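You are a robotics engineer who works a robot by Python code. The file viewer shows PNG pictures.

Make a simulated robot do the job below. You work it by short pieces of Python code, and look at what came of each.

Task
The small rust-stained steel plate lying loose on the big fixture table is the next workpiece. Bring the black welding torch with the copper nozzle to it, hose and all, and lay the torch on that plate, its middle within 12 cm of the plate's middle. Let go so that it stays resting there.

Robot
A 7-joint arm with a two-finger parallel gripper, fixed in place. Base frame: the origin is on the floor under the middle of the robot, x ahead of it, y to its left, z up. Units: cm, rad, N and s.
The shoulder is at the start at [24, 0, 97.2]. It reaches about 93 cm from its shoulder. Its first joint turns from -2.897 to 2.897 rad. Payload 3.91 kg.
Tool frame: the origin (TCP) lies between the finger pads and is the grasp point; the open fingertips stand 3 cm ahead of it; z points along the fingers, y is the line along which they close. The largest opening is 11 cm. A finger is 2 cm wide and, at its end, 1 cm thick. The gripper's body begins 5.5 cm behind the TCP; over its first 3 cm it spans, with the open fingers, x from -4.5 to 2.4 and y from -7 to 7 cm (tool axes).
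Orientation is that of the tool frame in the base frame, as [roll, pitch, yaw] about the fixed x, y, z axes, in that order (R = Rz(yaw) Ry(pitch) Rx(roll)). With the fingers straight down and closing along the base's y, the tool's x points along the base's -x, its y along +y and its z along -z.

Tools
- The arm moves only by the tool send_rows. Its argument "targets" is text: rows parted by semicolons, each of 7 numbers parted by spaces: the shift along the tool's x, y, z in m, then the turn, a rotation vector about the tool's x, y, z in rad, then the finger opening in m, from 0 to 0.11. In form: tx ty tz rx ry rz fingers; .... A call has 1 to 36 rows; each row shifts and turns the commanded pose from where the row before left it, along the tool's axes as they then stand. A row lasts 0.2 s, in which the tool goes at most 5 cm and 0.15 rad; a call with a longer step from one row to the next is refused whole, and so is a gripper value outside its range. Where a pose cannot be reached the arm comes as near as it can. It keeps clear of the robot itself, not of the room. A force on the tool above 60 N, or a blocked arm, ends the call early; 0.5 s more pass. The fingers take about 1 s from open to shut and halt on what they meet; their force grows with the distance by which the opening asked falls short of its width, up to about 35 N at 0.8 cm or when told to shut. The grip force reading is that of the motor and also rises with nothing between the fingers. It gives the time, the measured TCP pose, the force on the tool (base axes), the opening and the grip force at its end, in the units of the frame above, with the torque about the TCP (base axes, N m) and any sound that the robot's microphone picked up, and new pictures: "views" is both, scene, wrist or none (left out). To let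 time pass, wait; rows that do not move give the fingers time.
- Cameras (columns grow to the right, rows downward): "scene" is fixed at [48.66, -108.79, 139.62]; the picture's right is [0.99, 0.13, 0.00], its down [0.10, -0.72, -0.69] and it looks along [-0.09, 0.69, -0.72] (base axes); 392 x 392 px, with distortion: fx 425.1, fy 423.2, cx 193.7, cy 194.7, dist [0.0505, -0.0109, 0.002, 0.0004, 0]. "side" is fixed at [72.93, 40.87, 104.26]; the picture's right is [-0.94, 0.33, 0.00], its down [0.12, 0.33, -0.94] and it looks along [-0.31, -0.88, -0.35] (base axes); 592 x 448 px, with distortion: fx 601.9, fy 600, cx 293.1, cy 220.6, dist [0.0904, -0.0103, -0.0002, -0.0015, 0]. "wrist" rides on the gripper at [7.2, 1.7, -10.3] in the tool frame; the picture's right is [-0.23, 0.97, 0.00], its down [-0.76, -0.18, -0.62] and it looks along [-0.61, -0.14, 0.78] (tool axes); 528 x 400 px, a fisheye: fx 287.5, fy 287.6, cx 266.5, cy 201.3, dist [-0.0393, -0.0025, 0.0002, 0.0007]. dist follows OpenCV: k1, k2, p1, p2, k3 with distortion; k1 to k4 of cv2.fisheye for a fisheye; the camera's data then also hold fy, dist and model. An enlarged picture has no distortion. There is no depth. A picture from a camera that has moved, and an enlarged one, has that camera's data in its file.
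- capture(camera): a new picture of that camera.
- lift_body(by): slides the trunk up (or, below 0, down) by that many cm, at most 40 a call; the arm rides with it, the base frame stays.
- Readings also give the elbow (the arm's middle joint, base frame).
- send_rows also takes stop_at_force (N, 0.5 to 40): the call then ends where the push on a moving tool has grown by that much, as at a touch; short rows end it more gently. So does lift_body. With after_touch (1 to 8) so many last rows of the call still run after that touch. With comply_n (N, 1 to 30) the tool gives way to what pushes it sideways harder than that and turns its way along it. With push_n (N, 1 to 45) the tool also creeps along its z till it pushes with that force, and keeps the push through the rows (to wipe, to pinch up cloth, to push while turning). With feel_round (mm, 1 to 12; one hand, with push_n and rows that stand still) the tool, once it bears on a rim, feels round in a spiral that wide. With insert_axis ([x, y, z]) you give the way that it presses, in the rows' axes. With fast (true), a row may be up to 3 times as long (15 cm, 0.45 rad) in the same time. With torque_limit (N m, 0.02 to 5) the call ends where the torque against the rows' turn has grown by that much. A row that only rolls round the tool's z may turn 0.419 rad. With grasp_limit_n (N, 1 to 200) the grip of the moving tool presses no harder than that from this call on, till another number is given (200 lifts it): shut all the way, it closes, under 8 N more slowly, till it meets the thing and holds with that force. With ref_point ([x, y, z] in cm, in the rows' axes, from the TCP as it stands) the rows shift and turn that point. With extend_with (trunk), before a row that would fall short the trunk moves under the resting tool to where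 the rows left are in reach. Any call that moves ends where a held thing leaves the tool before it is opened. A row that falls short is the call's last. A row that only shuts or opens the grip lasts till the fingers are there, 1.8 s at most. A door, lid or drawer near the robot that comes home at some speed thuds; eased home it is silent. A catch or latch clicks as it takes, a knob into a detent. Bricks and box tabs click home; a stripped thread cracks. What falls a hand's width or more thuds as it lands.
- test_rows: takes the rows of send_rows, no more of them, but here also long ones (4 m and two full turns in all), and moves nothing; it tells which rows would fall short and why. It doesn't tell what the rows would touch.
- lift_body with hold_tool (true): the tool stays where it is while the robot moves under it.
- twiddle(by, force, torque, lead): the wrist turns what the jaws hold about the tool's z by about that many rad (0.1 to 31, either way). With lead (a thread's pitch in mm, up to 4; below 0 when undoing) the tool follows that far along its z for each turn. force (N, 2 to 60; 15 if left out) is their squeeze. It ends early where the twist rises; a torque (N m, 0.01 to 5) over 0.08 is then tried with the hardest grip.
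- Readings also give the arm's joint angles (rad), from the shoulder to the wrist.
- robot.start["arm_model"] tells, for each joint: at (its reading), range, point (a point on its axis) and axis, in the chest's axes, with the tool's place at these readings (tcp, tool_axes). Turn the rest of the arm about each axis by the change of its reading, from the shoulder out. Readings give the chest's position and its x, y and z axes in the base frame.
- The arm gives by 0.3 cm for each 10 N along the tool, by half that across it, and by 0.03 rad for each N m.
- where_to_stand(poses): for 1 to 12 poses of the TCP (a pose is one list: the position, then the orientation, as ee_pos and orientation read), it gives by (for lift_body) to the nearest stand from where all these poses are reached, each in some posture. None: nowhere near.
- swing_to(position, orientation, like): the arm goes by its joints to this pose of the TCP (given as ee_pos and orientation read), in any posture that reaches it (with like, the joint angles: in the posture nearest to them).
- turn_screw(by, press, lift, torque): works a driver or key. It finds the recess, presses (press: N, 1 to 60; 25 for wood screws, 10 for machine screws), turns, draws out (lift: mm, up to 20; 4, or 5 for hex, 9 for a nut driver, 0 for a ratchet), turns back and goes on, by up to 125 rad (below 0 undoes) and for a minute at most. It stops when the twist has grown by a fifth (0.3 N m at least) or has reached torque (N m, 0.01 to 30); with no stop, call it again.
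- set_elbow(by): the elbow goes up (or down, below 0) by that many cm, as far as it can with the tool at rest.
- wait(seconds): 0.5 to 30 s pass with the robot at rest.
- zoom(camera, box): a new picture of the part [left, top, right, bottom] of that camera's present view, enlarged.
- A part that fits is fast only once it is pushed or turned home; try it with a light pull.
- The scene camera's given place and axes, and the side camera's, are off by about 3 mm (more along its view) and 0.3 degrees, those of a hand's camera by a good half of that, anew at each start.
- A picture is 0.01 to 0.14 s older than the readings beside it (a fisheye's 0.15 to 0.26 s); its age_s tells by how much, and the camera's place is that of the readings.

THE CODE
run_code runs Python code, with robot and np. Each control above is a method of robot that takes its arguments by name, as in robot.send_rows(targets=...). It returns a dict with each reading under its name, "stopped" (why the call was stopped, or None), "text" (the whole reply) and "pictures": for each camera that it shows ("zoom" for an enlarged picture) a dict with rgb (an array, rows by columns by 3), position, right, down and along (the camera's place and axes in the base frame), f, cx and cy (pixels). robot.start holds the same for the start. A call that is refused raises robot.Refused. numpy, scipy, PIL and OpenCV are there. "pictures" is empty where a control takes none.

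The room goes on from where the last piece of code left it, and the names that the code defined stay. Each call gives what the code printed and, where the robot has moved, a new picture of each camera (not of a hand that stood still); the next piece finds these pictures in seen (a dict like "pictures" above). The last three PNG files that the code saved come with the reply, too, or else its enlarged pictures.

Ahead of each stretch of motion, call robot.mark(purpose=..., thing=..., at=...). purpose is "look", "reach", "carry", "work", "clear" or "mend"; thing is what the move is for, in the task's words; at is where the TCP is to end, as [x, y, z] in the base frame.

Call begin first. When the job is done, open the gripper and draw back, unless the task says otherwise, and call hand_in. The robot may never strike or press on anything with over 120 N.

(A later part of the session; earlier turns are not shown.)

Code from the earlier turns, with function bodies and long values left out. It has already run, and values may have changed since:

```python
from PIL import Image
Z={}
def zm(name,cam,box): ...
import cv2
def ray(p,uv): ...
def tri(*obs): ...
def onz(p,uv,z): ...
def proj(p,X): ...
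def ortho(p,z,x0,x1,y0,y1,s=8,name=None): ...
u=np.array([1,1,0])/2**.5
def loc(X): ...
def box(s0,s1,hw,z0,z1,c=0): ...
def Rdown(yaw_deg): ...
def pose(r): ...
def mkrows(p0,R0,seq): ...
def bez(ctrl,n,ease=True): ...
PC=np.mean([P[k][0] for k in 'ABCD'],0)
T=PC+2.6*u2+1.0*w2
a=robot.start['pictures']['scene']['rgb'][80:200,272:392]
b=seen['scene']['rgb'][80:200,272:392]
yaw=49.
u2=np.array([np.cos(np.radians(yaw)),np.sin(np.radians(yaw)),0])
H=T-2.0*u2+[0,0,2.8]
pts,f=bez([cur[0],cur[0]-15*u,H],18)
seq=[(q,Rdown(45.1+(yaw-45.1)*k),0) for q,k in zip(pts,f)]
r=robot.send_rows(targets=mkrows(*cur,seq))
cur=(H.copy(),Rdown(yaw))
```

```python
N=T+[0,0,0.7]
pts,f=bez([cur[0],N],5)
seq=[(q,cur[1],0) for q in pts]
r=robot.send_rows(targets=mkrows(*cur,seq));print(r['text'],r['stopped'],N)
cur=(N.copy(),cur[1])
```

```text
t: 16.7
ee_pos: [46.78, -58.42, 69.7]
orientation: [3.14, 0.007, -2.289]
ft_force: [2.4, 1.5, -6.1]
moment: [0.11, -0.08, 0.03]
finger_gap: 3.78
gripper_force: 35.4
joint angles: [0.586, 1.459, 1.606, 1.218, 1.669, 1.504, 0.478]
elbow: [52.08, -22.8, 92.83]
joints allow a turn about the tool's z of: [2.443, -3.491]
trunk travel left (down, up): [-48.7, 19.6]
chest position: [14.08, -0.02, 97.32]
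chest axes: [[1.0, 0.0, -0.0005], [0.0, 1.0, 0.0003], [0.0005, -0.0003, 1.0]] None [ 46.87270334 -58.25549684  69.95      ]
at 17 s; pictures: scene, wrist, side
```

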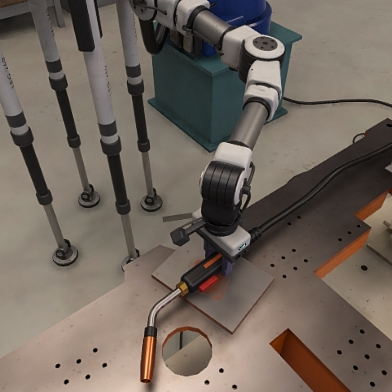

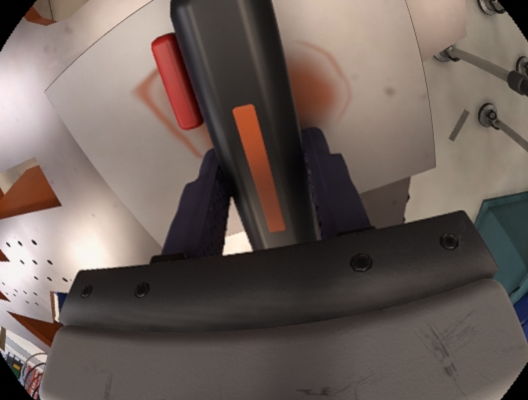

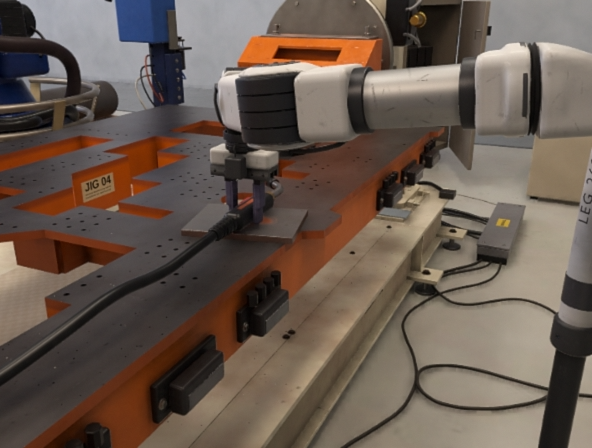

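```python
N2=N+0.7*u2
seq=[(N+0.4*u2+[0,0,-0.12],cur[1],0),(N2+[0,0,-0.3],cur[1],0)]+[(N2+[0,0,-0.3-0.15*k],cur[1],0) for k in range(1,6)]
r=robot.send_rows(targets=mkrows(*cur,seq),stop_at_force=5);print(r['text'],r['stopped'])
```

```text
t: 18.7
ee_pos: [47.36, -57.89, 69.46]
orientation: [-3.141, -0.001, -2.29]
ft_force: [0.8, 0.6, 0.5]
moment: [-0.03, 0.06, 0.01]
finger_gap: 3.78
gripper_force: 34.9
joint angles: [0.564, 1.452, 1.607, 1.236, 1.669, 1.496, 0.485]
elbow: [52.1, -21.84, 92.85]
joints allow a turn about the tool's z of: [2.443, -3.491]
trunk travel left (down, up): [-48.8, 19.4]
chest position: [14.05, 0.0, 97.32]
chest axes: [[1.0, 0.0, 0.0], [0.0, 1.0, 0.0], [0.0, 0.0, 1.0]]
stopped in row 7: the force on the tool changed by as much as was asked; the commanded pose now lies on the row's line, as far along as the tool got stopped in row 7: the force on the tool changed by as much as was asked; the commanded pose now lies on the row's line, as far along as the tool got
at 19 s; pictures: scene, wrist, side
```

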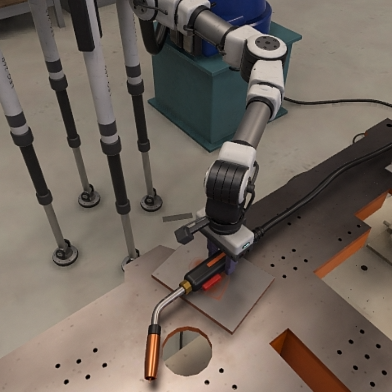

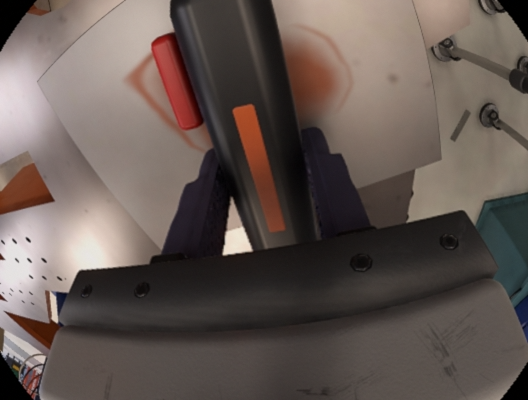

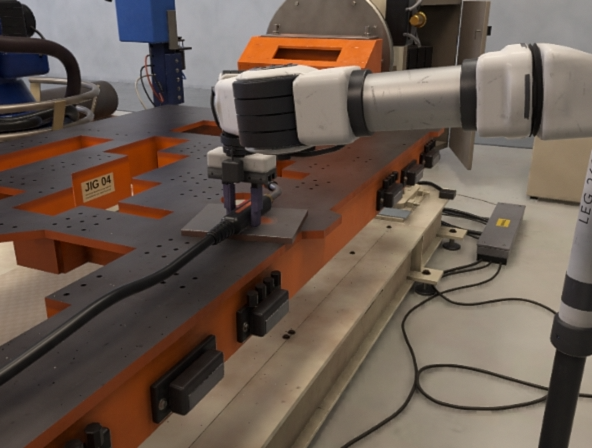

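```python
p1,R1=pose(r);U=p1+[0,0,14]
robot.mark(purpose='clear',thing='black welding torch with the copper nozzle',at=[float(v) for v in U.round(1)])
pts,f=bez([p1,U],6)
seq=[(p1,R1,7.5)]+[(q,R1,7.5) for q in pts]
r=robot.send_rows(targets=mkrows(p1,R1,seq));print(r['text'],r['stopped'])
zm('s_e','scene',[120,215,300,392]);zm('d_e','side',[160,165,330,275])
```

```text
t: 21.1
ee_pos: [47.26, -57.73, 83.41]
orientation: [-3.141, -0.001, -2.29]
ft_force: [0.1, 0.2, -1.0]
moment: [0.0, 0.04, 0.01]
finger_gap: 7.46
gripper_force: 0.0
joint angles: [0.564, 1.641, 1.487, 1.241, 1.531, 1.67, 0.48]
elbow: [52.32, -22.21, 99.8]
joints allow a turn about the tool's z of: [2.443, -3.491]
trunk travel left (down, up): [-48.8, 19.4]
chest position: [14.04, 0.01, 97.33]
chest axes: [[1.0, 0.0, 0.0001], [0.0, 1.0, -0.0001], [-0.0001, 0.0001, 1.0]] None
s_e (392, 392, 3) {'position': array([  48.66, -108.79,  139.62]), 'right': array([0.9909, 0.1343, 0.    ]), 'down': array([ 0.0971, -0.7161, -0.6913]), 'along': array([-0.0929,  0.685 , -0.7226]), 'f': 928.5, 'cx': 160.6, 'cy': -39.9, 'age_s': 0.124}
d_e (450, 592, 3) {'position': array([ 72.93,  40.87, 104.26]), 'right': array([-0.9425,  0.3341,  0.    ]), 'down': array([ 0.1158,  0.3267, -0.938 ]), 'along': array([-0.3134, -0.8841, -0.3466]), 'f': 2105.3, 'cx': 463.0, 'cy': 227.3, 'age_s': 0.11}
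at 21 s; pictures: scene, wrist, side, s_e.png, d_e.png
```

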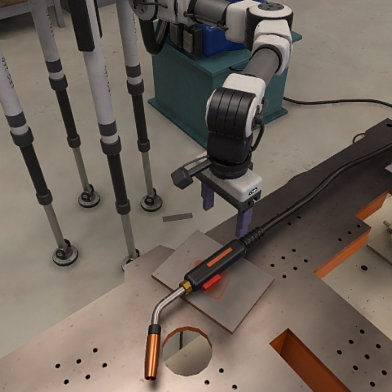

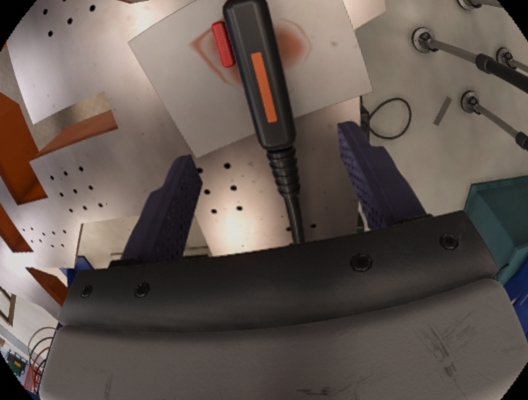

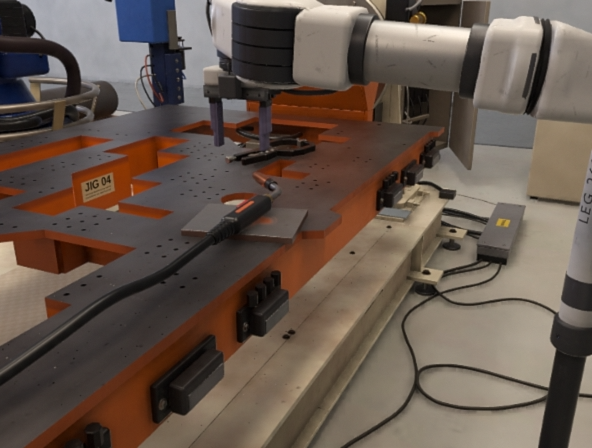

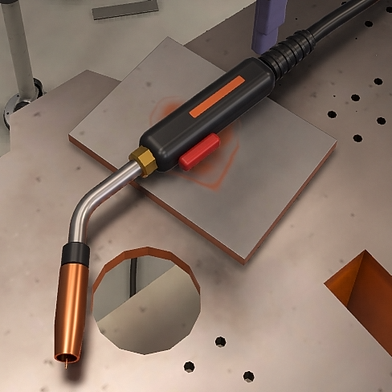

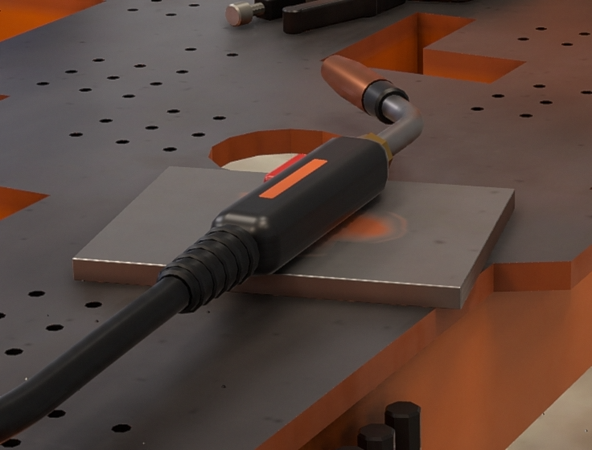

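```python
lf=tri((Z['s_e'],(191,114)),(Z['d_e'],(321,160)));lr=tri((Z['s_e'],(242,78)),(Z['d_e'],(266,197)));tip=tri((Z['s_e'],(67,357)),(Z['d_e'],(329,67)));se=tri((Z['s_e'],(308,39)),(Z['d_e'],(176,290)))
print(lf,lr,tip,se)
C=np.array([tri((Z['s_e'],a),(Z['d_e'],b))[0] for a,b in[((168,37),(461,289)),((336,142),(73,259)),((246,259),(168,167)),((68,135),(515,189))]]);print(C,C.mean(0),PC)
d=lr[0]-lf[0];d/=np.linalg.norm(d);hm=(lf[0]+lr[0])/2-1.25*d
print('handle mid off',np.linalg.norm((hm-C.mean(0))[:2]),'tip-to-end mid off',np.linalg.norm(((tip[0]+se[0])/2-C.mean(0))[:2]))
def labc(p):
    hsv=cv2.cvtColor(p['rgb'],cv2.COLOR_RGB2HSV);m=((hsv[...,0]>5)&(hsv[...,0]<18)&(hsv[...,1]>150)&(hsv[...,2]>120)).astype(np.uint8)
    n,lab,st,ce=cv2.connectedComponentsWithStats(m);return ce[lab[96,217]]
robot.wait(seconds=2)
zm('s_e2','scene',[120,215,300,392]);print(labc(Z['s_e']),labc(Z['s_e2']))
zm('s_x2','scene',[362,150,392,190])
```

```text
(array([ 44.88, -60.75,  69.17]), [0.05, 0.05]) (array([ 49.12, -56.08,  69.15]), [0.09, 0.09]) (array([ 37.99, -82.96,  67.63]), [0.03, 0.03]) (array([ 55.26, -49.25,  67.57]), [0.1, 0.1])
[[ 41.22 -49.3   65.68]
 [ 58.35 -59.68  65.72]
 [ 50.84 -72.29  65.78]
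 [ 33.48 -62.2   65.7 ]] [ 45.9725 -60.8675  65.72  ] [ 45.9675 -60.89    65.74  ]
handle mid off 1.5384800794511209 tip-to-end mid off 5.2779884899457645
s_e2 (392, 392, 3) {'position': array([  48.66, -108.79,  139.62]), 'right': array([0.9909, 0.1343, 0.    ]), 'down': array([ 0.0971, -0.7161, -0.6913]), 'along': array([-0.0929,  0.685 , -0.7226]), 'f': 928.5, 'cx': 160.6, 'cy': -39.9, 'age_s': 0.129}
[216.10714286  96.31092437] [215.94957983  96.40336134]
s_x2 (392, 392, 3) {'position': array([  48.66, -108.79,  139.62]), 'right': array([0.9909, 0.1343, 0.    ]), 'down': array([ 0.0971, -0.7161, -0.6913]), 'along': array([-0.0929,  0.685 , -0.7226]), 'f': 4177.3, 'cx': -1556.1, 'cy': 439.0, 'age_s': 0.129}
at 23 s; pictures: scene, wrist, side, s_e2.png, s_x2.png
```

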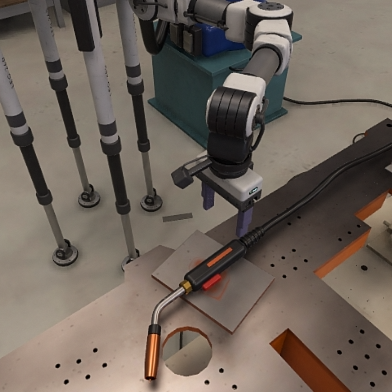

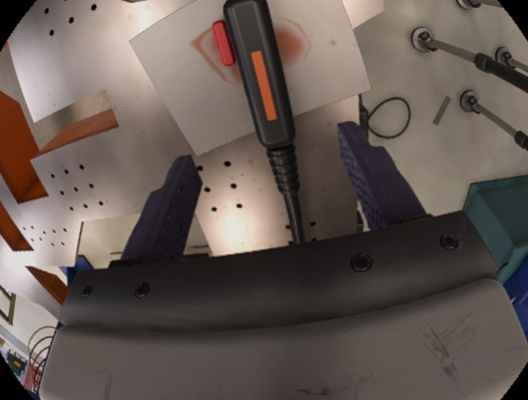

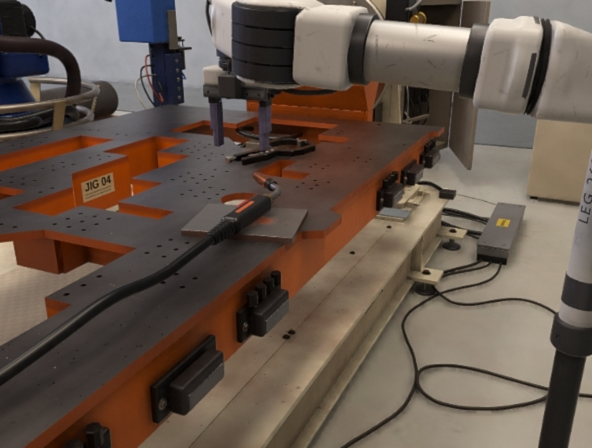

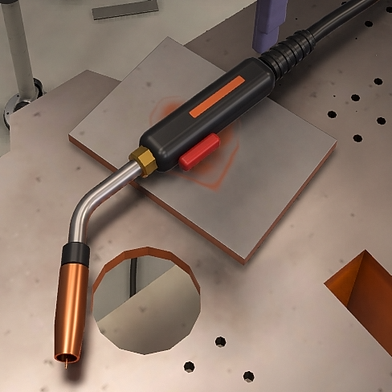

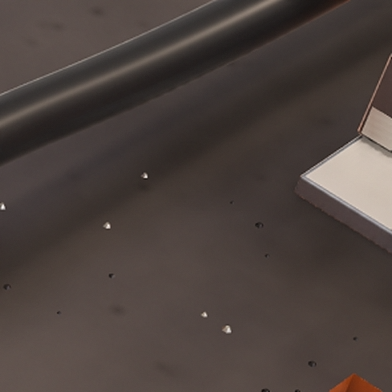

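Request:
hand_in()

```text
Handed in.
```

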